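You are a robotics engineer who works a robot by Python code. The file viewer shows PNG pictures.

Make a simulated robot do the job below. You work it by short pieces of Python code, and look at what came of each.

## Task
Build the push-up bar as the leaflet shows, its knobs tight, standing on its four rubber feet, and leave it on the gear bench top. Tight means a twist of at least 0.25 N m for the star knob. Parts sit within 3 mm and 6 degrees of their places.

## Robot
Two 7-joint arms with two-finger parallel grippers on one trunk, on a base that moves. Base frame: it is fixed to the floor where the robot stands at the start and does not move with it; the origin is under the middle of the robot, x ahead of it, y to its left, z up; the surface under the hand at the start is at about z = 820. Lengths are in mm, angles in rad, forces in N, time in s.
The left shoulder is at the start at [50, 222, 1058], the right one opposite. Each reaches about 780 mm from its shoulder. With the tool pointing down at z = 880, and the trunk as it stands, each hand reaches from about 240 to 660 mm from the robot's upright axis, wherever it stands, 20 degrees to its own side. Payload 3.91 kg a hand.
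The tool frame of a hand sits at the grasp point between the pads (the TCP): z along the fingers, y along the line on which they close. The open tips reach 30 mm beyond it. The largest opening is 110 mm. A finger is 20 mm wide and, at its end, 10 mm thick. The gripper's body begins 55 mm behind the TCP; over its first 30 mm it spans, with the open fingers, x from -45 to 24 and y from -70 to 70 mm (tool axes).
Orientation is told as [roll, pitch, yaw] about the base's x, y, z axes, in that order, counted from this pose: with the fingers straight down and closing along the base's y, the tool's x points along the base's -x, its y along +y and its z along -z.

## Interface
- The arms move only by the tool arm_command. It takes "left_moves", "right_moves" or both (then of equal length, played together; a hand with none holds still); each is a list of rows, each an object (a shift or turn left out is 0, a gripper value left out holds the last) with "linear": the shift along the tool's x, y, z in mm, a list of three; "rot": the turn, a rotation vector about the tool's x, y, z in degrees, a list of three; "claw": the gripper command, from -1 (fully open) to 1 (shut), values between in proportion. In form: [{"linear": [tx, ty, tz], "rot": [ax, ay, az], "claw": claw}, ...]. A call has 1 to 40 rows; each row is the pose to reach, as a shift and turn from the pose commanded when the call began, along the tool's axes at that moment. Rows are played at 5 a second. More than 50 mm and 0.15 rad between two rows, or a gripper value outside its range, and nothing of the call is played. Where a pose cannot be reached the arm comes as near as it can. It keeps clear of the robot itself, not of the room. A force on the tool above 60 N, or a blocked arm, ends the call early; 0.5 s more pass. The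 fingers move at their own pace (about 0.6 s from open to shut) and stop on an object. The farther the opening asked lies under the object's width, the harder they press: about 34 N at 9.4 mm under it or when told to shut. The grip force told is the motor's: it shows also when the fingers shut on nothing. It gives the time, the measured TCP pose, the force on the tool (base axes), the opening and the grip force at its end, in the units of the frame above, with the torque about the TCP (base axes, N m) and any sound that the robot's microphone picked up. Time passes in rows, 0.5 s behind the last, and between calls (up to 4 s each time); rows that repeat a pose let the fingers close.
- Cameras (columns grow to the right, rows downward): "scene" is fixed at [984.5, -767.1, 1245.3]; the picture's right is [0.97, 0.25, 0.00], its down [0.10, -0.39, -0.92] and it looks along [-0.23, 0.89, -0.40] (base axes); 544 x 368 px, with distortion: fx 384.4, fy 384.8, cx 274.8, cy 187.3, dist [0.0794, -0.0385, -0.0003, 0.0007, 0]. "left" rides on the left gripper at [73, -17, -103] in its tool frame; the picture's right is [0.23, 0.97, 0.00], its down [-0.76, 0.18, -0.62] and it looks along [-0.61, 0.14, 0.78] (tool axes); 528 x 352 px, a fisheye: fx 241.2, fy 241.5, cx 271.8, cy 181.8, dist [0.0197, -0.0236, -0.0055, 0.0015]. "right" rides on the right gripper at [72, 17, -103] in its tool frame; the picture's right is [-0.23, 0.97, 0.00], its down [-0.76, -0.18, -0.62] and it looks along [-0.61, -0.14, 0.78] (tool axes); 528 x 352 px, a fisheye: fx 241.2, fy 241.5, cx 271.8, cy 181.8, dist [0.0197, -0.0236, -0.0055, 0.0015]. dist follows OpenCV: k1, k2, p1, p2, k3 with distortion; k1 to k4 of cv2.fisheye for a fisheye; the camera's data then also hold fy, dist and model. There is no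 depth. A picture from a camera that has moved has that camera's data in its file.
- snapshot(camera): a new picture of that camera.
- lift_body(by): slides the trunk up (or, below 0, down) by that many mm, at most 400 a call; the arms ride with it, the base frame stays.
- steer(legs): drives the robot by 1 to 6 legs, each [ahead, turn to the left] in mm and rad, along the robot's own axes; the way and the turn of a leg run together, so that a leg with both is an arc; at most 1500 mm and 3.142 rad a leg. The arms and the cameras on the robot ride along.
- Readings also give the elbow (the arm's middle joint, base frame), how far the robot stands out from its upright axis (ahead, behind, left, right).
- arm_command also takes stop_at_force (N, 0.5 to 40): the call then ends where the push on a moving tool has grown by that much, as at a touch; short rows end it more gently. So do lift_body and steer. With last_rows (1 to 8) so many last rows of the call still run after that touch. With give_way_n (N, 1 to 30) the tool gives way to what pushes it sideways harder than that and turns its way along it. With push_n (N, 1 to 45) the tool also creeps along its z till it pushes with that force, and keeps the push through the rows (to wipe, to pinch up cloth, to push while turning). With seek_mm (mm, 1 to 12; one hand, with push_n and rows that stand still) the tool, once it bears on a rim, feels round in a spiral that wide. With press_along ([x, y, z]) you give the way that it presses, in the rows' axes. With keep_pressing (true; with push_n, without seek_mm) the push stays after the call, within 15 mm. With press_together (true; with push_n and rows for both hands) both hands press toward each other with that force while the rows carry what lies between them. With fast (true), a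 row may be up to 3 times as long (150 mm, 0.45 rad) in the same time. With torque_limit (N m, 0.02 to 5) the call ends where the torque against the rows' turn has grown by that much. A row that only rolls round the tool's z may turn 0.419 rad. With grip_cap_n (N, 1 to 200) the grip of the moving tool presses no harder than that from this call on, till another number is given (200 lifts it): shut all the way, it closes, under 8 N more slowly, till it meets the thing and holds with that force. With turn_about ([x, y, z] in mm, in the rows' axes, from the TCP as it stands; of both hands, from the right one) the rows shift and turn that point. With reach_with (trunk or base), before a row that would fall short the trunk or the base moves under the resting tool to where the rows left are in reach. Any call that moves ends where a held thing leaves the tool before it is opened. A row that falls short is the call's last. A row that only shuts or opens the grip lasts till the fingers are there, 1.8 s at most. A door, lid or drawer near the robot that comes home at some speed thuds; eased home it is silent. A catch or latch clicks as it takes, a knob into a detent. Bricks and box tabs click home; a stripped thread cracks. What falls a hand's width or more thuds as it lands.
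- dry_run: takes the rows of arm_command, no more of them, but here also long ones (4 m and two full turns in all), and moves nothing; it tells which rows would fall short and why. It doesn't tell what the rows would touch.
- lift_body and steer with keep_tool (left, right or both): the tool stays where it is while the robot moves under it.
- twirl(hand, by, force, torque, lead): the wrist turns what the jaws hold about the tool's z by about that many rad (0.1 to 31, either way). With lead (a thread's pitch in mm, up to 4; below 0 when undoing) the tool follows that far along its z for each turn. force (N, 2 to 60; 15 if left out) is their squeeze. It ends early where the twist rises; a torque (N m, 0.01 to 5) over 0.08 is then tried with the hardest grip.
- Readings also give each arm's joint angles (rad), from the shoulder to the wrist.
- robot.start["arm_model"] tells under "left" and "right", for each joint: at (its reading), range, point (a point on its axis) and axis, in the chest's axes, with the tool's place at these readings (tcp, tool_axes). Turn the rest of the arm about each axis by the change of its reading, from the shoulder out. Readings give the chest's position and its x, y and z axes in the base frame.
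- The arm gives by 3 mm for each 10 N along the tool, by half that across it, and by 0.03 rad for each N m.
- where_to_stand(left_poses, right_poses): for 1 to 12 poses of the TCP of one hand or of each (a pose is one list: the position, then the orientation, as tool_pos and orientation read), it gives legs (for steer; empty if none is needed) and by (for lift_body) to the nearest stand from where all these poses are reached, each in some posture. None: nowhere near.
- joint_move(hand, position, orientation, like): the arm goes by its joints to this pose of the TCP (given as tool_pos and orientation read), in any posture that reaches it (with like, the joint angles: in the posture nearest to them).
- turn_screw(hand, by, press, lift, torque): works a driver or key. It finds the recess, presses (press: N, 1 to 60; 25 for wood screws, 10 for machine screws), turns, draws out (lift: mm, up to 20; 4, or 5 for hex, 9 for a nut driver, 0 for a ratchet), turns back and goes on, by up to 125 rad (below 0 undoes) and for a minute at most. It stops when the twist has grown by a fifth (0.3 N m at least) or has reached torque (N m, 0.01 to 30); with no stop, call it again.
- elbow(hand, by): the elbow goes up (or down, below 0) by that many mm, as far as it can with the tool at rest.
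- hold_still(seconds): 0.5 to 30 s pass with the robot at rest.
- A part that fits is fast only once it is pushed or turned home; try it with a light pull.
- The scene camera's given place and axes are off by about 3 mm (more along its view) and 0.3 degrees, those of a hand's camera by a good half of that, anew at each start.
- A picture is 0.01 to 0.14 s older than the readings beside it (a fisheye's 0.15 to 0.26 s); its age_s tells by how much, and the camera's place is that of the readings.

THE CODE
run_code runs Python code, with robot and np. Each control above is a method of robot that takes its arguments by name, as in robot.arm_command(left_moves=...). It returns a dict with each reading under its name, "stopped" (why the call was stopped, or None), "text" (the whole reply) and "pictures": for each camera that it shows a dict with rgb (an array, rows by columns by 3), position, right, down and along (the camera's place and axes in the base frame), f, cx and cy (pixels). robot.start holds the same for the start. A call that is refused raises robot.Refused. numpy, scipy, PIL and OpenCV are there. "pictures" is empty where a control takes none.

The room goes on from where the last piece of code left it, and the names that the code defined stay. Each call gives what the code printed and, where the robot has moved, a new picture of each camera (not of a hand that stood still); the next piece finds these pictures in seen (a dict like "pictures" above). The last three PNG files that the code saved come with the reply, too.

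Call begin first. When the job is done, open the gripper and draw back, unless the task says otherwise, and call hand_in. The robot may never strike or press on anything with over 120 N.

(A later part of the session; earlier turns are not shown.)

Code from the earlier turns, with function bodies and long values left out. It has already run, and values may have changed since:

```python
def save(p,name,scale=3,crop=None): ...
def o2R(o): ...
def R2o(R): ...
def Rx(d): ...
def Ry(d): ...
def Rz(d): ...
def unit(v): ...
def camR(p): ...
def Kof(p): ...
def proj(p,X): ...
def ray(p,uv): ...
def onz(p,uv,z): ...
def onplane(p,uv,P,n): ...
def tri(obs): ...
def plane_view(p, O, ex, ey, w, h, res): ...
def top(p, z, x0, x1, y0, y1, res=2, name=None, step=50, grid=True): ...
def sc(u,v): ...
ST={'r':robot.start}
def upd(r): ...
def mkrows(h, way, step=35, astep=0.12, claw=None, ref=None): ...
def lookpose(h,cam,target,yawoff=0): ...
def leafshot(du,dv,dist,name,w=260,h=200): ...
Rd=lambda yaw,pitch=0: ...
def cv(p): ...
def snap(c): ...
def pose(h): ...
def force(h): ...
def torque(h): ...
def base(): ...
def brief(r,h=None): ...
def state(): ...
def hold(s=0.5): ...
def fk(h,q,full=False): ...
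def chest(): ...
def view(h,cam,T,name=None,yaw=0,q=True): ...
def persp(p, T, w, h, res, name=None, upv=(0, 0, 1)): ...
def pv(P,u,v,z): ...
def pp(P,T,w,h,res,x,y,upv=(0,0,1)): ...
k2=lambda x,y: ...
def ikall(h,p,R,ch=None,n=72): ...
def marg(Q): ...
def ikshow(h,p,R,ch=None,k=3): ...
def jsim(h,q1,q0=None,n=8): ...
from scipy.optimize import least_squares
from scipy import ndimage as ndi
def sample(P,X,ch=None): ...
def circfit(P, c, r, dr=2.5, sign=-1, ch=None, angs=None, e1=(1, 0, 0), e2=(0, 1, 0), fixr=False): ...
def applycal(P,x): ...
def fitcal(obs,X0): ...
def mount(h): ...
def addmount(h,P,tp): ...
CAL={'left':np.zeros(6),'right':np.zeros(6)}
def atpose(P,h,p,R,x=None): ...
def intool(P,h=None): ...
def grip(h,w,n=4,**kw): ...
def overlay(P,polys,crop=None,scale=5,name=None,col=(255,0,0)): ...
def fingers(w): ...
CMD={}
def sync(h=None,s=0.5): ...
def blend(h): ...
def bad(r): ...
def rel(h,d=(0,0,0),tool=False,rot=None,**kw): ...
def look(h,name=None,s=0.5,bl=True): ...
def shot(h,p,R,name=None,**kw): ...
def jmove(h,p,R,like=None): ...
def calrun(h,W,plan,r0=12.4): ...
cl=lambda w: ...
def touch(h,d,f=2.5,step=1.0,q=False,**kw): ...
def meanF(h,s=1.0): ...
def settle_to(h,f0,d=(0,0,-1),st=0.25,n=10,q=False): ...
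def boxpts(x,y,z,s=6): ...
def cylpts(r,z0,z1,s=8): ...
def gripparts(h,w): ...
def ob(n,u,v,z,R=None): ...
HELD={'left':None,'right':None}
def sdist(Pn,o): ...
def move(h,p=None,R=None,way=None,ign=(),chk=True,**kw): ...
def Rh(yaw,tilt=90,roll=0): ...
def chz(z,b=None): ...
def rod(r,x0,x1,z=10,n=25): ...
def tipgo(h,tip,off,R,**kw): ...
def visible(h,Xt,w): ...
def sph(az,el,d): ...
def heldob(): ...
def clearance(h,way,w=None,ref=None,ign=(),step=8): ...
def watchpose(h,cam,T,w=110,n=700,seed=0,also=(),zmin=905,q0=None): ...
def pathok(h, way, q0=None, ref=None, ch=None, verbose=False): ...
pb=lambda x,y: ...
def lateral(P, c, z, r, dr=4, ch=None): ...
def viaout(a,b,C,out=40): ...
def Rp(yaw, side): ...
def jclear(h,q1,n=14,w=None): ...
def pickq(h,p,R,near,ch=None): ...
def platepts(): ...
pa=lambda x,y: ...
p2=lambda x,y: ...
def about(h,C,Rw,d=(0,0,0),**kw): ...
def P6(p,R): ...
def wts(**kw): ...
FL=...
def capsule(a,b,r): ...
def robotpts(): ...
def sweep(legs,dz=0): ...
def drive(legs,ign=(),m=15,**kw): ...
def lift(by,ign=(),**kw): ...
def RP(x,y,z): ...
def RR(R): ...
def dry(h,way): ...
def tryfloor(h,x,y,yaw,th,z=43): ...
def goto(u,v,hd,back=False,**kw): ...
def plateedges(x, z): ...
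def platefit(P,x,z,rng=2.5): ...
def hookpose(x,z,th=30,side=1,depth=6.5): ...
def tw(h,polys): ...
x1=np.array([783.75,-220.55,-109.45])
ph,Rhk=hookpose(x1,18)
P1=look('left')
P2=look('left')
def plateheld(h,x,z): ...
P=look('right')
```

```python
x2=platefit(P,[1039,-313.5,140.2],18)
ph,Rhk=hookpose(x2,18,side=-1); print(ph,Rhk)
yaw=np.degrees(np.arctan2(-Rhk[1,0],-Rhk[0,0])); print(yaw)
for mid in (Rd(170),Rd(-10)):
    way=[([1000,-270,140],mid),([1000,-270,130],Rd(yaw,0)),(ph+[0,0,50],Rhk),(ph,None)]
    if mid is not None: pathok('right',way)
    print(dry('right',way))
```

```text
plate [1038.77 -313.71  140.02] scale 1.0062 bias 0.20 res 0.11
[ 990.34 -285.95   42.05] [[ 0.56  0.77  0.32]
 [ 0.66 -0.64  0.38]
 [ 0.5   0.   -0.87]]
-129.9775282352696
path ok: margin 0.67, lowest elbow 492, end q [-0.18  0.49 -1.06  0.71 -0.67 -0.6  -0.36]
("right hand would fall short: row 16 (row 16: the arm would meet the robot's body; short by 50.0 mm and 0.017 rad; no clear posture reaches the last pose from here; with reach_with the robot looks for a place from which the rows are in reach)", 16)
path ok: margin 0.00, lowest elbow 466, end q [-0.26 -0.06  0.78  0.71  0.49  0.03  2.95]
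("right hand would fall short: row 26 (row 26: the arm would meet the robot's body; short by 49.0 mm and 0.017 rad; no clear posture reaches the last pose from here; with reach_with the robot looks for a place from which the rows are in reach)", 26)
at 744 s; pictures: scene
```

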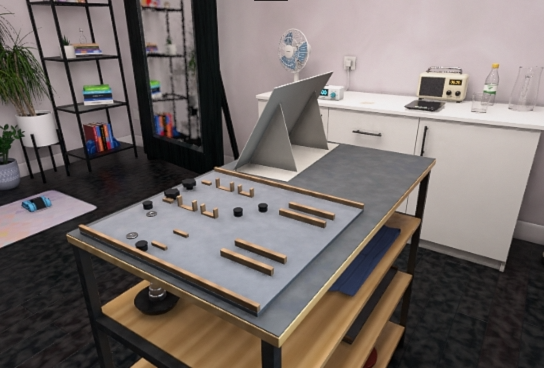

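```python
drive([[0,-30],[-68,0],[0,38]])
c,C=chest(); print('wrist rel',((ph-190*Rhk[:,2]-c)@C).round())
way=[([990,-285,140],Rd(170)),([995,-280,130],Rd(yaw,5)),(ph+[0,0,50],Rhk),(ph,None)]
pathok('right',way); print(dry('right',way)); brief(ST['r'])
```

```text
base [ 623.37 -576.25  116.52] out [293.0, 293.0, 487.0, 548.0]
wrist rel [  61. -369. -554.]
path ok: margin 0.53, lowest elbow 494, end q [-0.07  0.52 -1.24  0.57 -0.51 -0.51 -0.21]
('every row is in reach', 15)
left p [ 253.6 -662.2   99.5] z [-0.3   0.4  -0.86] x [-0.52  0.69  0.5 ] F [-0.3  0.5 -1.7] T [ 0.04 -0.04  0.01] w 94.1 g 17.8
right p [ 954.9 -291.3  161.7] z [ 0.  0. -1.] x [ 0.45 -0.9  -0.  ] F [ 0.5  0.7 -0.2] T [ 0.07 -0.01 -0.02] w 109.7 g 0.1
at 749 s; pictures: scene, right, left
```

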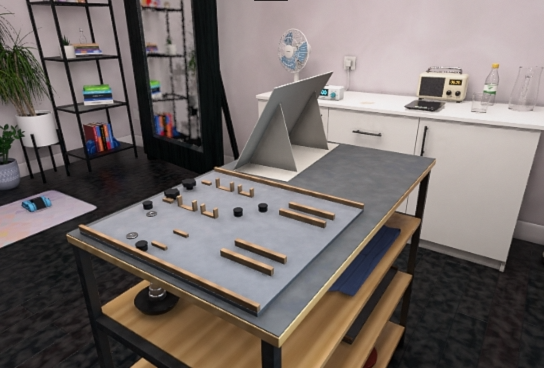

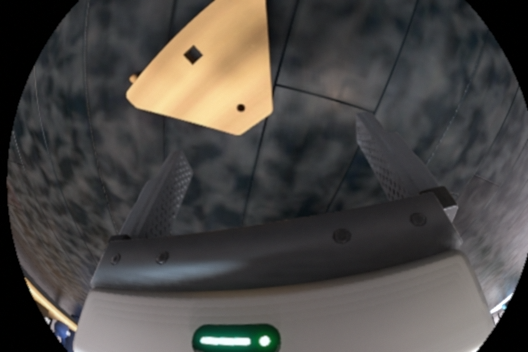

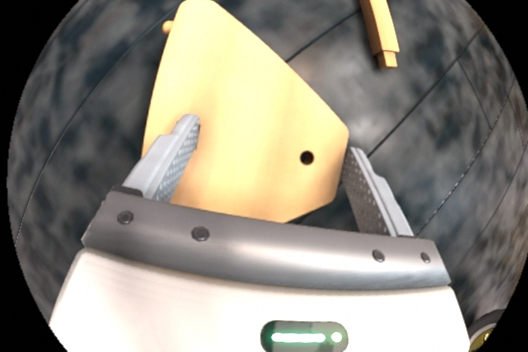

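```python
move('right',way=way[:-1],claw=cl(99.5),q=True,astep=0.13)
P=look('right'); x2=platefit(P,x2,18,3.5); ph,Rhk=hookpose(x2,18,side=-1)
move('right',ph+[0,0,16],Rhk,step=10,q=True)
P=look('right'); x2b=platefit(P,x2,18); print(ST['r']['right_grip_width'],CMD['right'][0],pose('right')[0])
overlay(P,tw('right',fingers(ST['r']['right_grip_width'])),(130,70,410,230),5,'a.png')
```

```text
plate [1037.25 -313.77  140.11] scale 0.9833 bias 0.14 res 0.29
plate [1037.86 -315.54  139.4 ] scale 1.0165 bias 0.17 res 0.11
99.5 [ 988.47 -286.07   57.73] [ 987.86 -286.07   57.1 ]
at 756 s; pictures: scene, right, a.png
```

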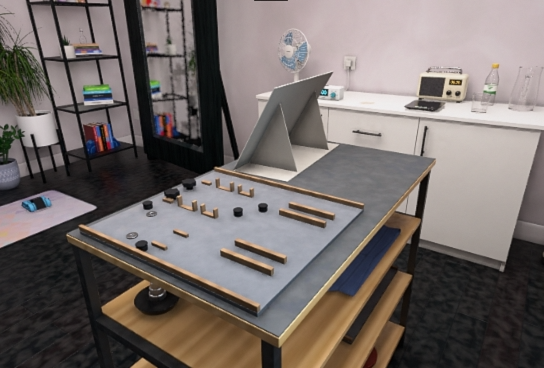

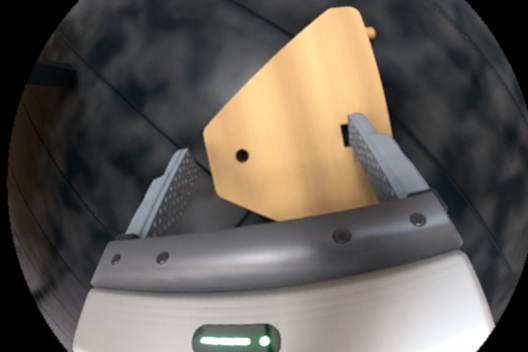

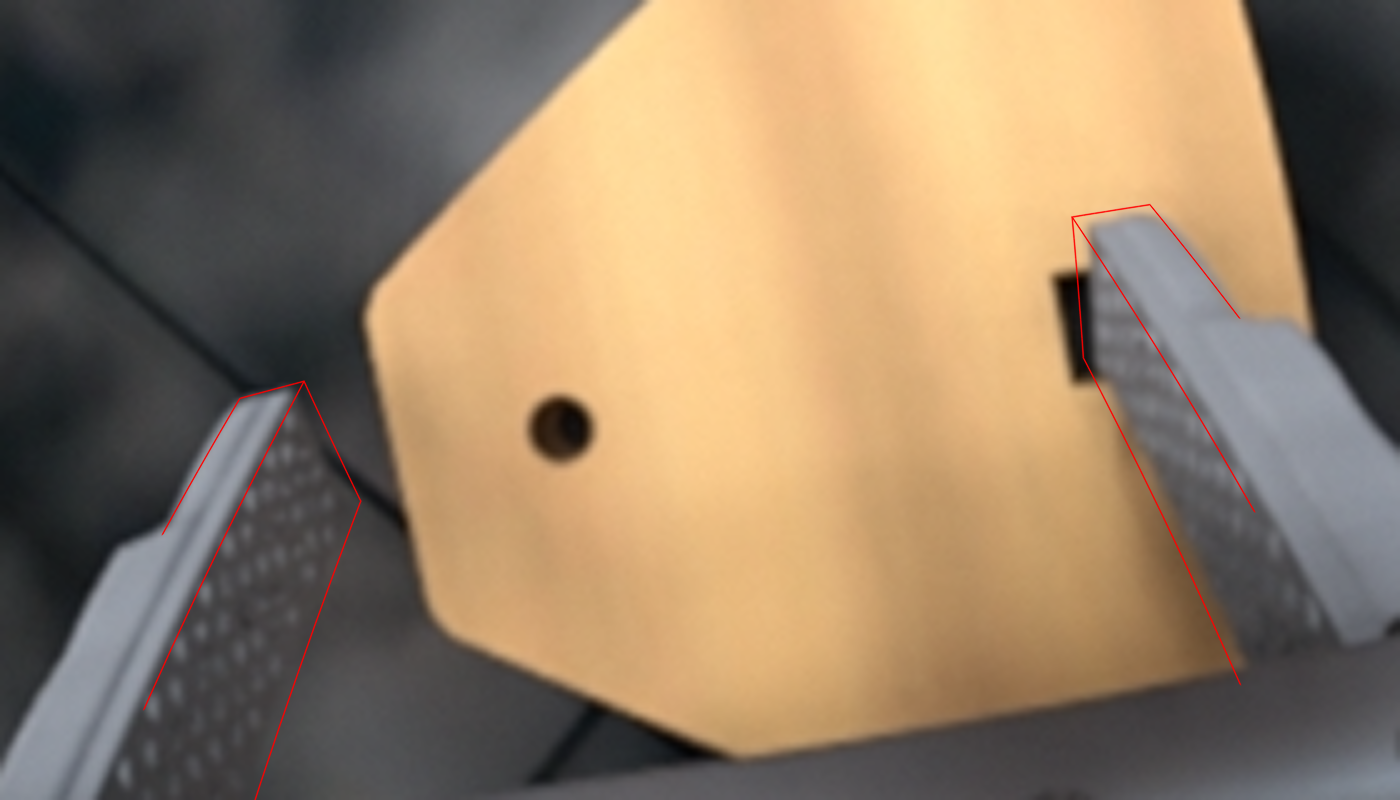

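```python
CAL['right'][:3]+=2.4*np.array([-0.47,-0.11,0.87])+[0,-0.3,0]
P=atpose(P,'right',P['tcp'],P['Rt'])
overlay(P,tw('right',fingers(ST['r']['right_grip_width'])),(130,70,410,230),4,'a.png')
def platefit2(P,x,z):
    # outline + round hole, for when the square hole is hidden
    x=np.array(x,float)
    def model(x):
        a=np.radians(x[2]); n=np.array([np.cos(a),np.sin(a),0]); e=np.array([-n[1],n[0],0]); M=np.array([x[0],x[1],z]); Pn=[];N=[]
        for t in np.linspace(0,2*np.pi,16,endpoint=False):
            d=n*np.cos(t)+e*np.sin(t); Pn.append(M+77*n+4.5*d); N.append(-d)
        for t in np.linspace(-15,15,6): Pn.append(M+102.3*n+t*e); N.append(n)
        for s in (-1,1):
            for h_ in np.linspace(35,120,12): Pn.append(M+(h_-28.1)*n+s*(110.7-0.663*h_)*e); N.append(unit(s*e+0.663*n))
        return np.array(Pn),np.array(N)
    for it in range(4):
        Pn,N=model(x); ts=np.arange(-3,3,0.05)
        g=sample(P,Pn[:,None]+ts[None,:,None]*N[:,None],(0.7,0.3,0)); d=-np.gradient(ndi.gaussian_filter1d(g,4,axis=1),axis=1); obs=Pn+ts[d.argmax(1)][:,None]*N; w_=(d.max(1)>0.5*np.median(d.max(1)))
        f=least_squares(lambda y:((obs-model(y)[0])*model(y)[1]).sum(1)*w_,x,loss='cauchy',f_scale=0.3); x=f.x
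    print('plate2',x,'res %.2f'%np.median(abs(f.fun[w_])),w_.sum()); return x
x2=platefit2(P,x2,18); print(circfit(P,[x2[0]-59,x2[1]+49.5,18],4.5,2.5,+1))
```

```text
plate2 [1037.57 -314.26  139.93] res 0.11 39
(array([ 978.52, -264.55,   18.  ]), np.float64(4.444703958727504), np.float64(0.05074118377402215))
at 756 s; pictures: a.png
```

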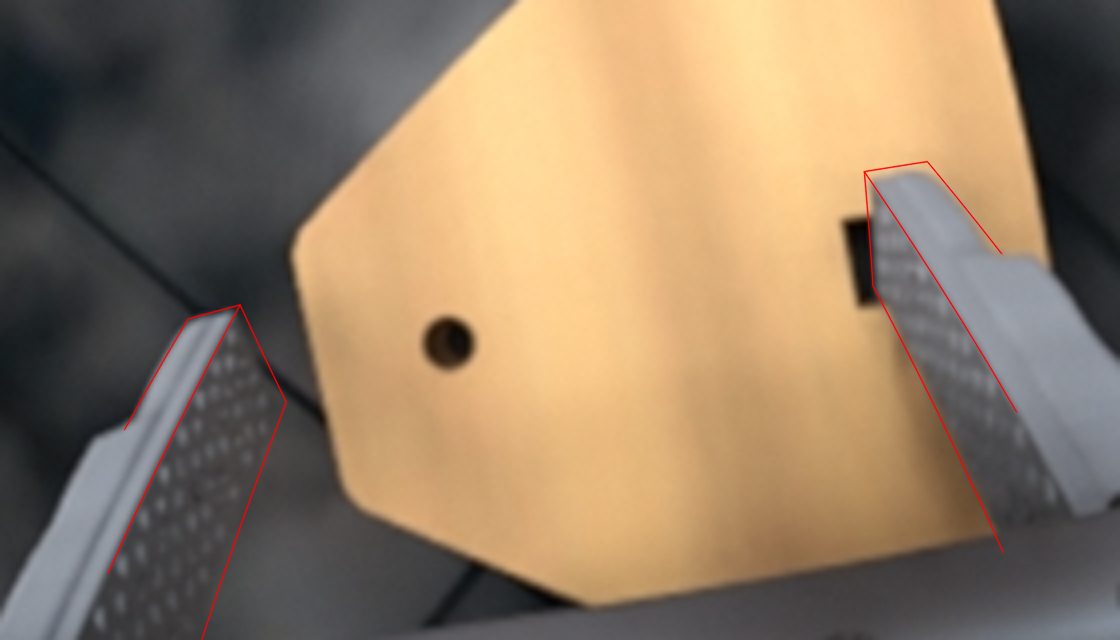

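```python
ph,Rhk=hookpose(x2,18,side=-1)
move('right',ph+[0,0,12],Rhk,q=True); hold(0.5)
touch('right',[0,0,-15],3,0.6); print('expected',ph)
if CMD['right'][0][2]<ph[2]+1.5:
    grip('right',80,8,grip_cap_n=18)
    for dz in (3,9): rel('right',[0,0,dz],step=2,chk=False,extra=1)
    hold(5); P=look('right'); print(force('right'),ST['r']['right_grip_width'])
```

```text
touch: STOP stopped in row 24 (right hand): the force on the tool changed by as much as was asked; the cmd [ 989.2 -286.4   42.2]
right p [ 989.3 -287.4   42.2] z [ 0.32  0.38 -0.87] x [0.56 0.66 0.5 ] F [-0.5  0.2  1.8] T [ 0.01 -0.1   0.04] w 99.4 g 0.0
expected [ 989.19 -286.41   42.05]
right p [ 989.  -287.8   41.7] z [ 0.32  0.38 -0.86] x [0.56 0.66 0.5 ] F [-0.9 -1.1  2.4] T [0.15 0.21 0.1 ] w 94.1 g 16.3
right p [ 989.2 -286.3   43.9] z [ 0.32  0.38 -0.87] x [0.56 0.66 0.5 ] F [ 0.2 -0.5 -1.4] T [-0.02  0.07 -0.01] w 94.1 g 16.4
right p [ 989.7 -287.    53.8] z [ 0.32  0.39 -0.86] x [0.56 0.66 0.5 ] F [ 0.1  0.3 -2. ] T [0.01 0.09 0.04] w 94.1 g 16.9
[-0.09 -0.03 -2.2 ] 94.1
at 772 s; pictures: scene, right
```

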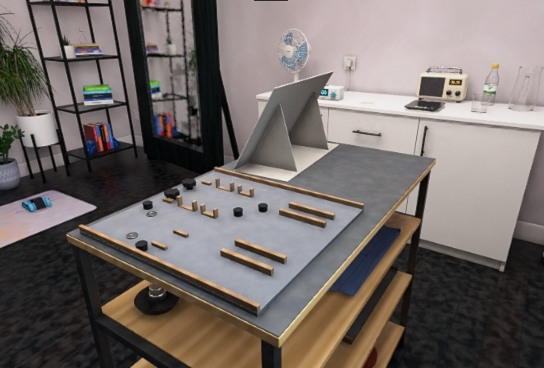

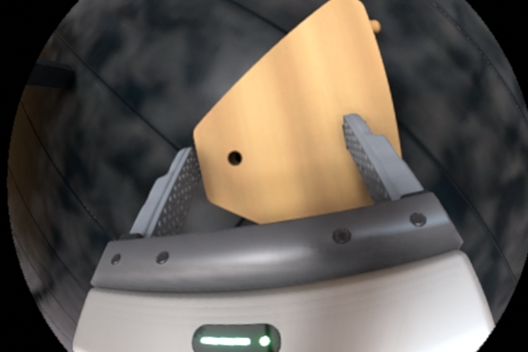

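```python
HELD['right']=plateheld('right',x2,18+12); del FL['plate2']
rel('right',[0,0,55],step=8,chk=False)
goto(775,-820,90,back=True)
for U0 in (770,800):
  for zc in (1120,1200):
    ch=chz(zc,[U0,-362,90]); print(U0,zc)
    for um in (760,790):
        print('  left L',um,end=''); ikshow('left',*hookpose([um,295,0],862,side=1),ch,1)
    print('  right R',end=''); ikshow('right',*hookpose([745,86,0],862,side=-1),ch,2)
    print('  right L',end=''); ikshow('right',*hookpose([815,295,0],862,side=1),ch,1)
    print('  right top',end=''); ikshow('right',*hookpose([745,86,0],1135,side=1),ch,1)
brief(ST['r']); state()
```

```text
right p [ 988.9 -286.6  109.6] z [ 0.32  0.38 -0.87] x [0.56 0.66 0.5 ] F [-0.4  0.2 -1.9] T [0.01 0.06 0.02] w 94.0 g 16.0
base [ 777.95 -817.25   89.99] out [293.0, 293.0, 487.0, 499.0]
770 1120
  left L 760  q [ 1.44 -0.2  -1.6   0.57  1.1  -1.11 -2.24] m 0.20 elbow [ 627.  -27. 1083.]
  left L 790  none
  right R  q [ 1.65  0.04 -2.04  0.92 -0.85  1.63 -2.39] m 0.38 elbow [ 986.  -14. 1133.]
  q [ 1.65  0.04 -2.04  0.92  2.3  -1.63  0.76] m 0.38 elbow [ 986.  -14. 1133.]
  right L  q [ 1.47  0.3  -1.63  1.09  1.11 -1.1  -2.22] m 0.70 elbow [1061.  -23. 1088.]
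  right top  q [ 2.43  0.33 -1.86  1.75  1.85 -1.35 -1.8 ] m 0.54 elbow [1071. -119. 1333.]
770 1200
  left L 760  none
  left L 790  none
  right R  q [ 1.41  0.   -1.9   0.76  2.05 -1.62  0.71] m 0.39 elbow [ 974.  -19. 1145.]
  q [ 1.41  0.   -1.9   0.76 -1.09  1.62 -2.43] m 0.39 elbow [ 974.  -19. 1145.]
  right L  q [ 1.32  0.24 -1.65  0.96  1.02 -0.96 -2.21] m 0.64 elbow [1044.  -28. 1125.]
  right top  q [ 2.15  0.37 -1.76  1.91  1.56 -1.39 -1.61] m 0.61 elbow [1082.  -72. 1352.]
800 1120
  left L 760  q [ 1.4  -0.07 -1.49  0.75  0.98 -1.17 -2.23] m 0.33 elbow [ 619.  -20. 1072.]
  left L 790  q [ 1.44 -0.2  -1.6   0.57  1.1  -1.11 -2.24] m 0.20 elbow [ 657.  -27. 1083.]
  right R  q [ 1.61 -0.05 -1.99  0.81 -0.87  1.67 -2.37] m 0.34 elbow [ 989.  -16. 1123.]
  q [ 1.61 -0.05 -1.99  0.81  2.27 -1.67  0.77] m 0.34 elbow [ 989.  -16. 1123.]
  right L  q [ 1.45  0.21 -1.6   1.03  1.08 -1.12 -2.2 ] m 0.62 elbow [1066.  -19. 1083.]
  right top  q [ 2.36  0.25 -1.79  1.68  1.82 -1.4  -1.76] m 0.60 elbow [1076. -103. 1326.]
800 1200
  left L 760  q [ 1.26 -0.16 -1.51  0.54  0.92 -1.   -2.27] m 0.24 elbow [ 645.  -35. 1113.]
  left L 790  none
  right R  q [ 1.32 -0.1  -1.7   0.62 -1.29  1.71 -2.42] m 0.30 elbow [ 974.  -27. 1125.]
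  q [ 1.32 -0.1  -1.7   0.62  1.85 -1.71  0.72] m 0.30 elbow [ 974.  -27. 1125.]
  right L  q [ 1.3   0.16 -1.62  0.89  0.99 -0.99 -2.21] m 0.56 elbow [1049.  -26. 1120.]
  right top  q [ 2.23  0.25 -1.85  1.83  1.64 -1.3  -1.59] m 0.65 elbow [1078.  -78. 1376.]
left p [ 402.5 -725.9  100.8] z [-0.09  0.49 -0.86] x [-0.15  0.85  0.5 ] F [ 0.6  0.3 -1.7] T [ 0.01 -0.06  0.  ] w 94.1 g 17.6
right p [1229.8 -716.3  109.9] z [ 0.46  0.2  -0.86] x [0.79 0.34 0.5 ] F [-0.9  0.2 -1.9] T [ 0.04  0.04 -0.01] w 94.0 g 15.9
base [ 777.95 -817.25   89.99] out [293.0, 293.0, 487.0, 499.0] trunk [-3.0, 479.0] chest [ 774.62 -816.17  761.  ]
left [-0.312, 0.784, -1.183, 1.126, -1.204, -0.599, -0.545] elbow [ 354.14 -831.61  544.9 ]
right [0.145, 0.86, -1.789, 1.182, -0.208, -0.833, -0.082] elbow [1210.03 -739.65  555.1 ]
at 779 s; pictures: scene, right, left
```

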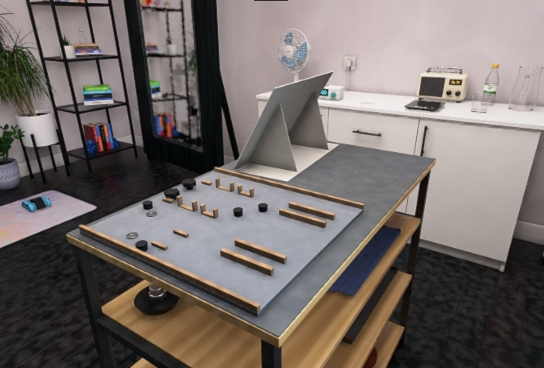

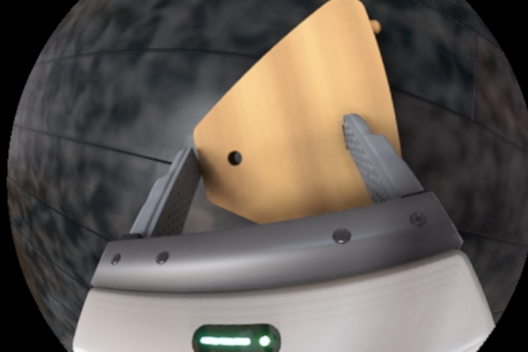

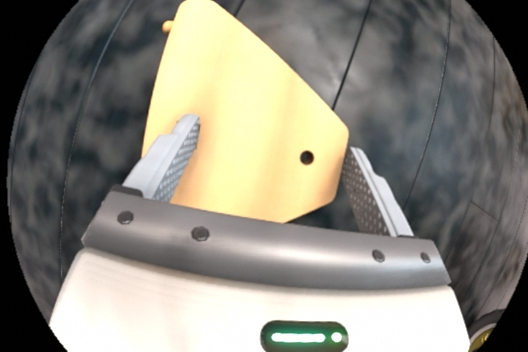

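```python
lift(358)
RhL=hookpose([0,0,0],0,side=1)[1]; RhR=hookpose([0,0,0],0,side=-1)[1]
def yawto(h,Rt):
    # the present tool axes turned about the vertical so as to come nearest to Rt
    R=CMD[h][1]; a=np.arctan2(Rt[1,2],Rt[0,2])-np.arctan2(R[1,2],R[0,2]); return Rz(np.degrees(a))@R
RL=yawto('left',RhL); RRr=yawto('right',RhR)
wl=[(RP(300,380,600),RL),(RP(470,240,950),None)]
wr=[(RP(260,-450,560),Rz(45)@RRr),(RP(380,-330,750),RRr),(RP(400,-230,950),None)]
pathok('left',wl,verbose=True); print(dry('left',wl),clearance('left',wl))
pathok('right',wr,verbose=True); print(dry('right',wr),clearance('right',wr))
```

```text
chest z 1115.6 [-361.0, 121.0]
   [ 394. -517.  600.] [-0.06  1.17 -0.96  1.71 -0.04 -0.46 -1.77] [ 285. -764.  985.]
   [ 534. -347.  950.] [ 1.32  1.06 -1.28  2.1   1.05 -1.41 -2.12] [ 301. -610. 1080.]
path ok: margin 0.31, lowest elbow 912, end q [ 1.32  1.06 -1.28  2.1   1.05 -1.41 -2.12]
('every row is in reach', 12) {}
   [1224. -554.  560.] [ 0.39  0.88 -1.18  1.2   0.84 -1.3  -0.3 ] [1215. -680.  931.]
   [1104. -435.  750.] [ 0.93  0.87 -1.26  1.34  1.45 -1.78  0.46] [1211. -594.  997.]
   [1004. -415.  950.] [ 1.47  0.78 -1.43  1.55  1.9  -2.    0.88] [1191. -539. 1096.]
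path ok: margin 0.00, lowest elbow 916, end q [ 1.47  0.78 -1.43  1.55  1.9  -2.    0.88]
('every row is in reach', 16) {}
at 784 s; pictures: scene, right, left
```

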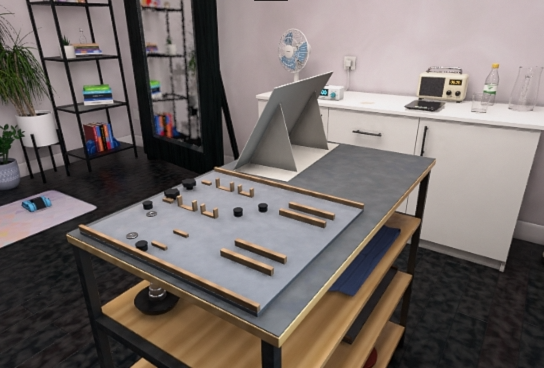

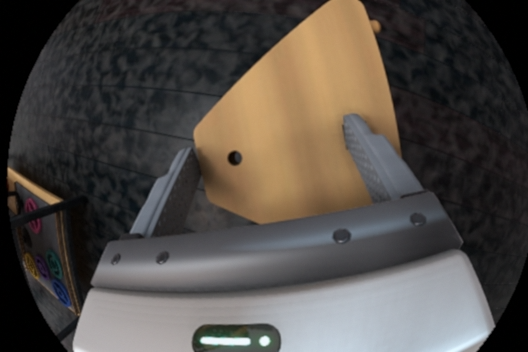

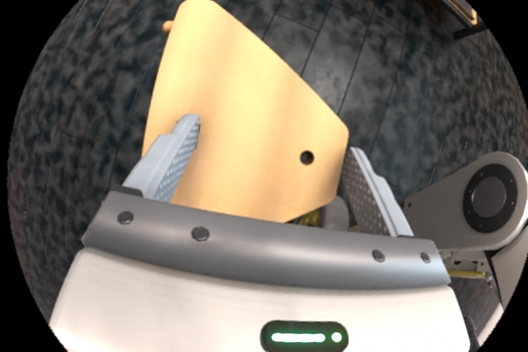

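```python
wl[-1]=(RP(470,240,890),None); wr[-1]=(RP(420,-200,890),None)
move('left',way=wl,step=18,astep=0.06)
move('right',way=wr,step=18,astep=0.07)
lift(70)
goto(790,-362,90)
brief(ST['r']); state()
```

```text
left p [ 532.6 -344.8  890.5] z [-0.    0.5  -0.86] x [-0.    0.86  0.5 ] F [ 0.8 -1.  -1.4] T [-0.02 -0.03  0.  ] w 94.1 g 16.8
Traceback (most recent call last):
  File "code113", line 4, in <module>
    move('right',way=wr,step=18,astep=0.07)
    ~~~~^^^^^^^^^^^^^^^^^^^^^^^^^^^^^^^^^^^
  File "code35", line 64, in move
    return _move(h,way=way,**kw)
  File "code21", line 14, in move
    assert len(rows)<=40,len(rows)
           ^^^^^^^^^^^^^
AssertionError: 44
at 792 s; pictures: scene, left
```

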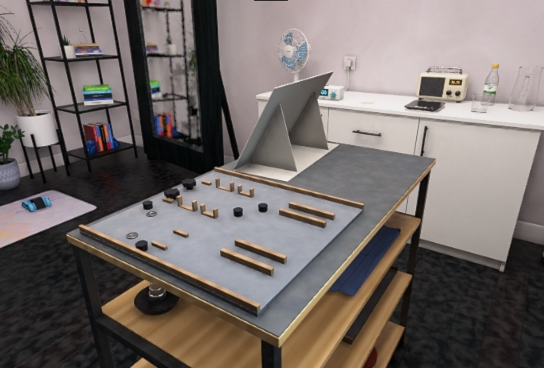

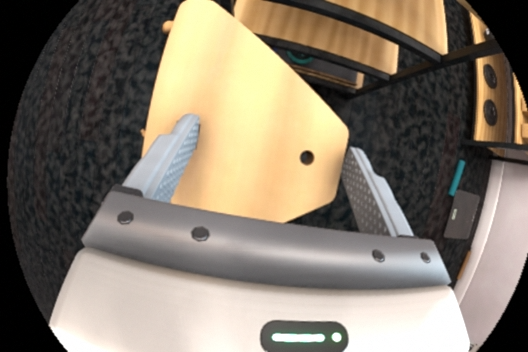

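```python
for w_ in wr: move('right',way=[w_],step=18,astep=0.07,q=True)
brief(ST['r'],'right')
lift(70)
goto(790,-362,90)
brief(ST['r']); state()
```

```text
right p [ 974.4 -395.3  890.7] z [-0.   -0.51 -0.86] x [-0.   -0.86  0.51] F [ 0.1 -0.2 -1.8] T [ 0.01 -0.09 -0.02] w 94.0 g 16.3
chest z 1189.4 [-431.0, 51.0]
  sweep near {'base:bench': 24}
base [ 784.78 -367.74   90.68] out [574.0, 293.0, 537.0, 450.0]
left p [539.5 102.1 960.6] z [-0.    0.5  -0.86] x [-0.01  0.86  0.5 ] F [-0.6  0.1 -1.5] T [-0.02 -0.07 -0.01] w 94.1 g 17.8
right p [982.4  54.4 958.9] z [ 0.   -0.51 -0.86] x [ 0.   -0.86  0.51] F [-0.4  0.7 -1.8] T [ 0.05 -0.09 -0.01] w 94.0 g 15.8
base [ 784.78 -367.74   90.68] out [574.0, 293.0, 537.0, 450.0] trunk [-431.0, 52.0] chest [ 784.39 -366.28 1189.2 ]
left [1.025, 1.035, -1.155, 2.073, 0.864, -1.347, -2.135] elbow [ 312.38 -172.5  1108.7 ]
right [1.449, 0.651, -1.597, 1.419, 1.866, -1.833, 0.806] elbow [1169.45  -65.53 1158.6 ]
at 808 s; pictures: scene, right, left
```

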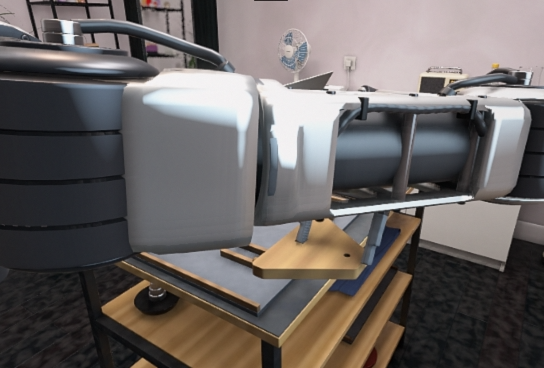

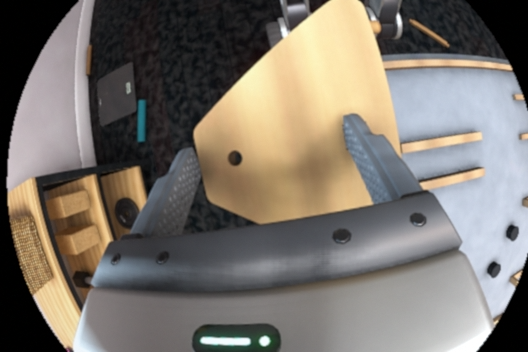

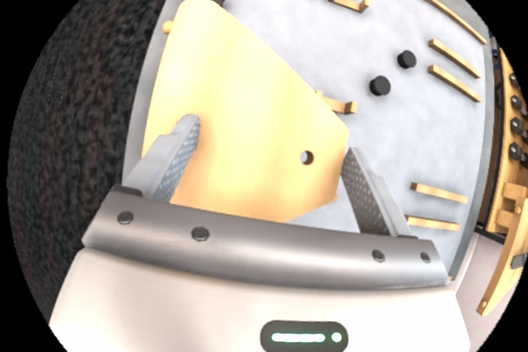

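```python
ph,Rk=hookpose([748,85.5,0],862,side=-1)
way=[(ph+[30,-10,60],Rk),(ph+[0,0,25],None),(ph+[0,0,7],None)]
pathok('right',way); move('right',way=way,step=15,ign=['held:rib66','held:rib106'])
touch('right',[0,0,-12],3,0.8); print('expected',ph)
```

```text
path ok: margin 0.18, lowest elbow 1138, end q [ 1.42 -0.01 -1.83  0.75  2.02 -1.67  0.74]
right p [801.2  97.1 892.7] z [-0.   -0.5  -0.86] x [ 0.   -0.86  0.5 ] F [-0.3  0.4 -1.5] T [ 0.03 -0.08  0.02] w 94.0 g 16.3
touch: STOP stopped in row 15 (right hand): the force on the tool changed by as much as was asked; the cmd [803.   95.3 885.6]
right p [802.6  96.9 885.5] z [ 0.   -0.5  -0.86] x [ 0.   -0.86  0.5 ] F [ 1.1  0.3 -0.5] T [-0.02 -0.16  0.  ] w 94.0 g 16.3
expected [802.95  95.34 886.05]
at 816 s; pictures: scene, right
```

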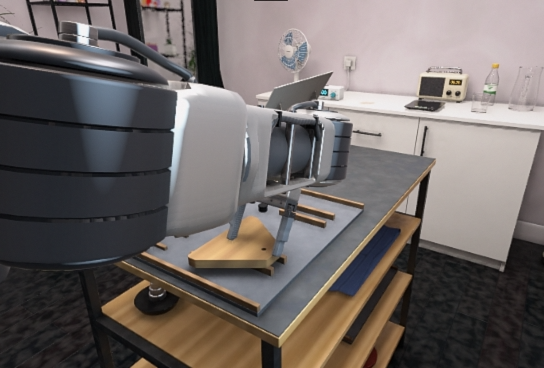

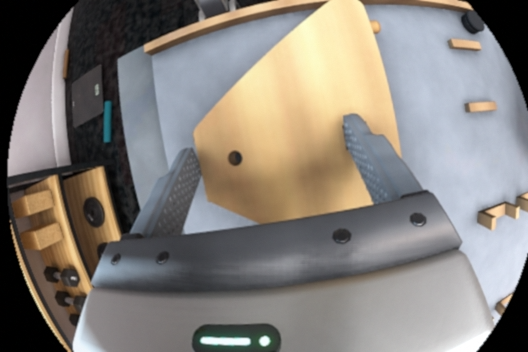

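```python
grip('right',99.3,6); HELD['right']=None
rel('right',[0,0,25],step=5,chk=False,q=True)
ob('plateR',(710,852),(-11,182),(844,862))
move('right',way=[([900,60,930],None),([1000,20,960],Rd(-120+360,0))],q=True,claw=-1)
move('left',[560,102,1020],q=True,step=15)
move('right',[1000,20,1020],q=True)
lift(-72)
ph,Rk=hookpose([762,294.5,0],862,side=1)
way=[(ph+[-60,-30,55],Rk),(ph+[0,0,35],None),(ph+[0,0,7],None)]
pathok('left',way); print(dry('left',way+[(ph,None)])); move('left',way=way,step=15,ign=['held:rib276','held:rib316'])
touch('left',[0,0,-12],3,0.8); print('expected',ph)
```

```text
right p [802.8  96.9 885.4] z [-0.01 -0.5  -0.86] x [-0.   -0.86  0.5 ] F [ 0.   0.5 -0.2] T [0.04 0.01 0.03] w 99.2 g 0.1
chest z 1117.1 [-359.0, 124.0]
path ok: margin 0.21, lowest elbow 1039, end q [ 1.35 -0.2  -1.24  0.6   0.77 -1.21 -2.34]
('every row is in reach', 9)
left p [816.5 284.9 890.9] z [-0.    0.5  -0.86] x [0.   0.86 0.5 ] F [ 0.  -0.7 -2.6] T [ 0.   -0.07  0.01] w 94.3 g 17.3
touch: STOP stopped in row 13 (left hand): the force on the tool changed by as much as was asked; the  cmd [817.  284.7 884.7]
left p [816.  285.2 884.7] z [-0.    0.51 -0.86] x [0.   0.86 0.51] F [0.6 0.3 0. ] T [-0.01  0.05  0.  ] w 94.1 g 17.1
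expected [816.95 284.66 886.05]
at 837 s; pictures: scene, right, left
```

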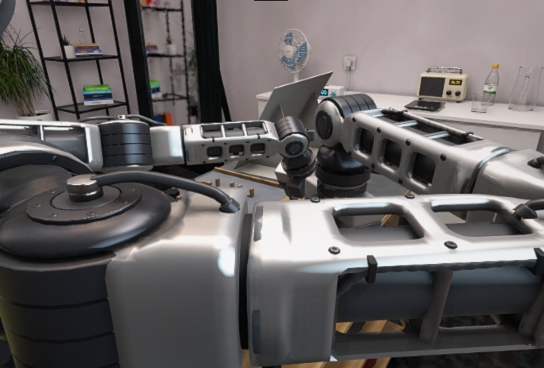

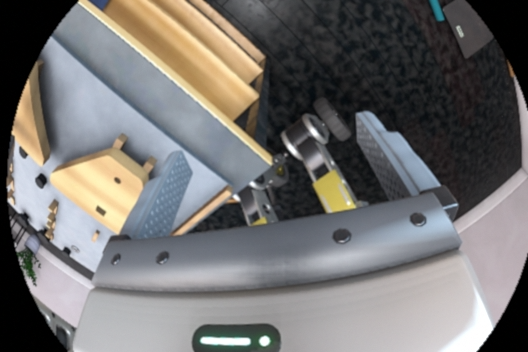

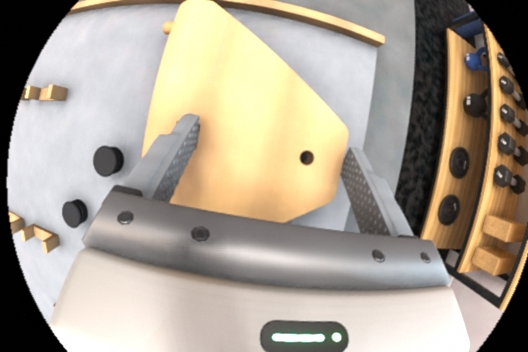

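```python
grip('left',99.3,6); HELD['left']=None
rel('left',[0,0,30],step=5,chk=False,q=True)
ob('plateL',(724,866),(198,391),(844,862))
move('left',way=[([680,150,950],None),([540,20,960],Rd(-90))],q=True,claw=-1)
P=look('left'); 
drive([[-330,0]])
goto(505,-643,70)
move('left',way=[(RP(300,380,700),RR(Rd(-135))),(RP(130,420,580),RR(Rd(-124)))],q=True)
move('right',RP(250,-380,750),q=True)
lift(759-ST['r']['chest position'][2])
state(); brief(ST['r'])
P=look('left'); top(P,22,20,320,-560,-280,3,'a.png',step=20)
```

```text
left p [815.9 285.2 884.7] z [-0.    0.51 -0.86] x [0.   0.86 0.51] F [0.1 0.4 0.3] T [0.01 0.03 0.  ] w 99.0 g 0.1
  sweep near {'base:bench': 45}
base [ 785.62 -693.93   90.22] out [488.0, 293.0, 534.0, 522.0]
base [ 504.45 -645.85   70.34] out [488.0, 293.0, 534.0, 522.0]
chest z 758.9 [0.0, 482.0]
base [ 504.45 -645.85   70.34] out [329.0, 293.0, 567.0, 582.0] trunk [0.0, 482.0] chest [ 505.97 -649.03  758.9 ]
left [0.255, 1.363, -1.602, 1.747, 0.548, -0.438, -1.098] elbow [  50.89 -414.41  682.1 ]
right [1.114, 1.597, -1.831, 2.169, 1.122, -0.988, -1.902] elbow [1015.49 -769.3   750.3 ]
left p [ 153.  -385.1  222.4] z [ 0. -0. -1.] x [-0.59  0.81 -0.  ] F [0.2 0.5 0.4] T [-0.01 -0.   -0.01] w 110.1 g 0.0
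right p [ 947.4 -540.3  392.7] z [ 0.  0. -1.] x [0.77 0.64 0.  ] F [ 0.7  0.2 -0.2] T [ 0.04 -0.02  0.  ] w 109.8 g 0.1
at 870 s; pictures: scene, right, left, a.png
```

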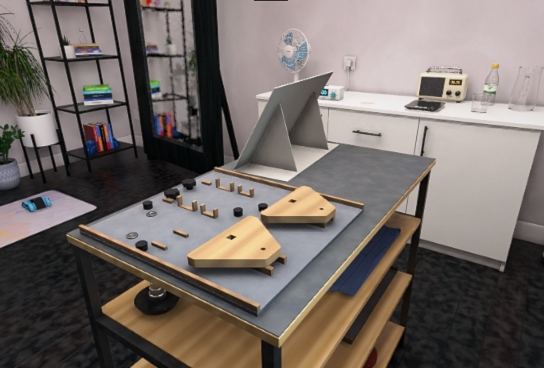

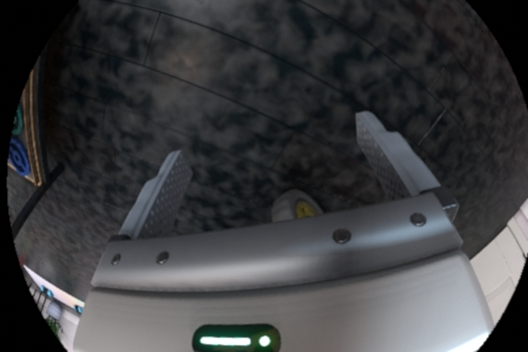

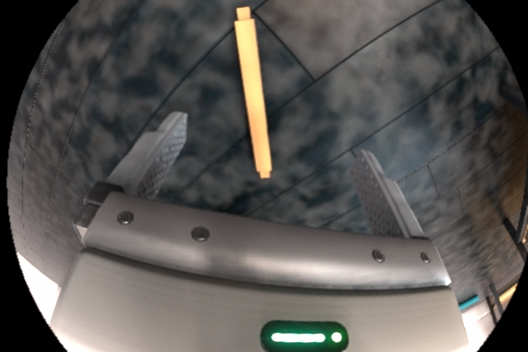

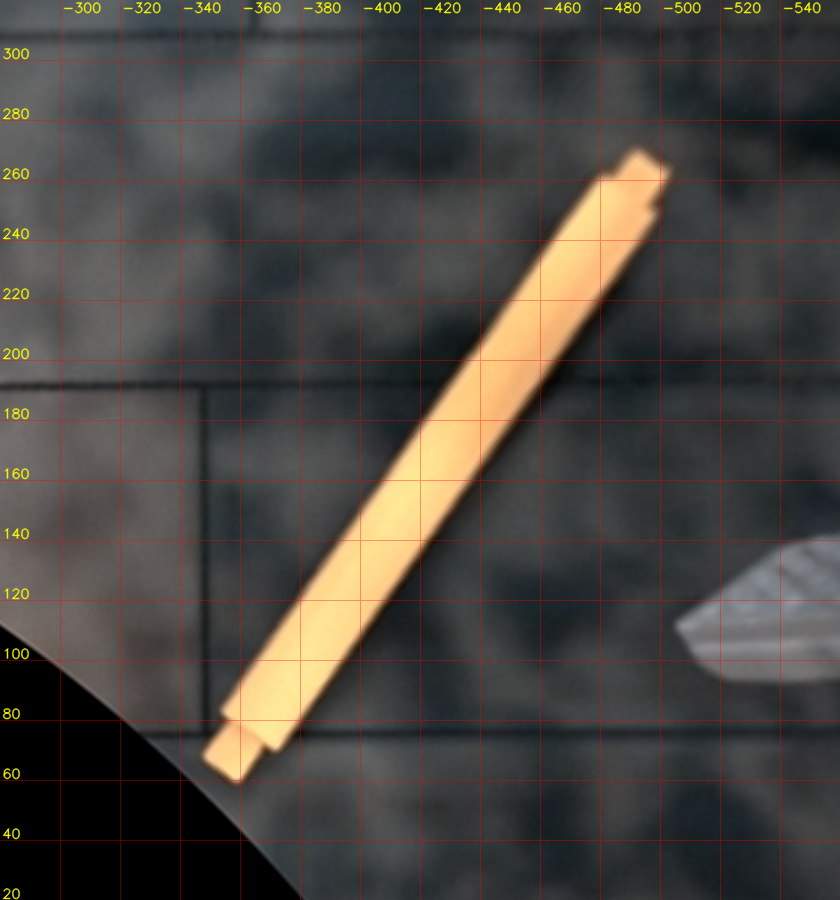

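```python
move('left',[166,-426.5,80],Rd(-35.3),claw=cl(40),q=True); P=look('left'); top(P,22,100,240,-490,-360,4,'a.png',step=10)
print(dry('left',[([166,-426.5,33],None)]))
move('left',[166,-426.5,33],step=8,stop_at_force=4)
grip('left',0,8,grip_cap_n=200)
move('left',[166,-426.5,90],step=8); del FL['brace']
HELD['left']=np.vstack([boxpts((-110,110),(-11,11),(11,33)),boxpts((-126,126),(-7,7),(15,29))])
```

```text
('every row is in reach', 1)
  near {'finger:floor': 3.5}
left p [ 166.4 -428.2   31.8] z [ 0.  0. -1.] x [-0.82  0.57  0.  ] F [0.8 0.8 0.3] T [-0.01  0.04 -0.03] w 39.5 g 0.1
left p [ 165.4 -426.7   31.9] z [ 0.  0. -1.] x [-0.82  0.57  0.  ] F [-0.2 -0.3  0. ] T [ 0.01 -0.02  0.01] w 21.1 g 33.6
  near {'finger:floor': 11.6}
left p [ 164.1 -428.3   90.6] z [-0.01 -0.   -1.  ] x [-0.81  0.59  0.01] F [-2.8 -2.4 -2.3] T [ 0.01  0.31 -0.36] w 21.2 g 33.6
at 879 s; pictures: scene, left, a.png
```

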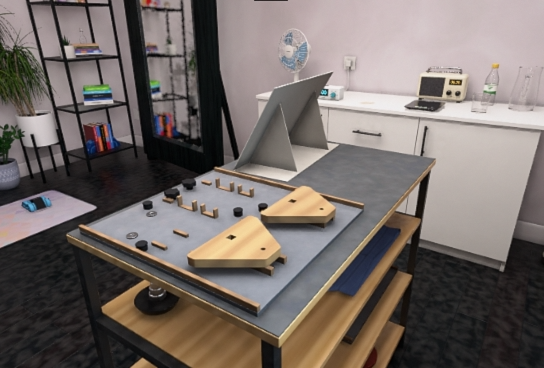

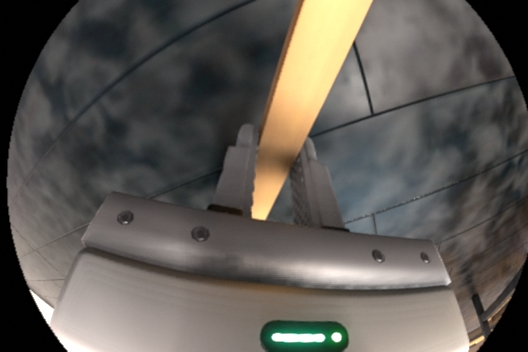

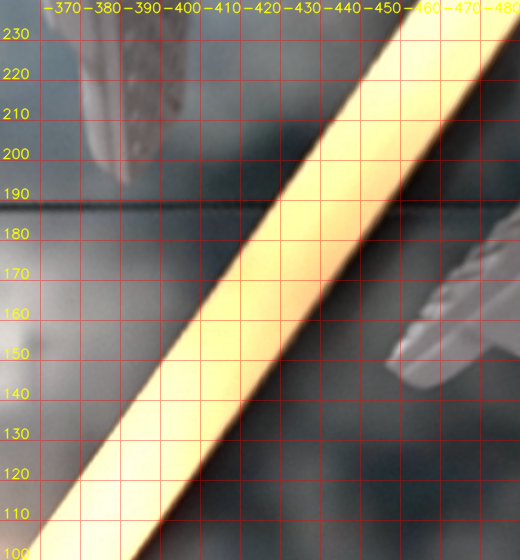

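```python
rel('left',[50,0,0],tool=True,step=8); print(meanF('left'),torque('left'))
move('left',RP(130,430,160),RR(Rd(-170)),astep=0.1); print(meanF('left'),torque('left'))
P=look('left')
```

```text
left p [ 125.4 -397.9   90. ] z [ 0. -0. -1.] x [-0.82  0.57 -0.  ] F [-0.5 -0.2 -0.6] T [-0.01  0.01  0.02] w 21.1 g 34.4
[ 0.1  -0.28 -1.5 ] [0.03 0.02 0.03]
left p [ 144.4 -385.   161.2] z [-0.  0. -1.] x [0.16 0.99 0.  ] F [ 0.4 -0.5  0.1] T [ 0.01 -0.02  0.04] w 21.1 g 34.2
[-0.03 -0.22 -1.2 ] [ 0.01 -0.03  0.  ]
at 886 s; pictures: scene, left
```

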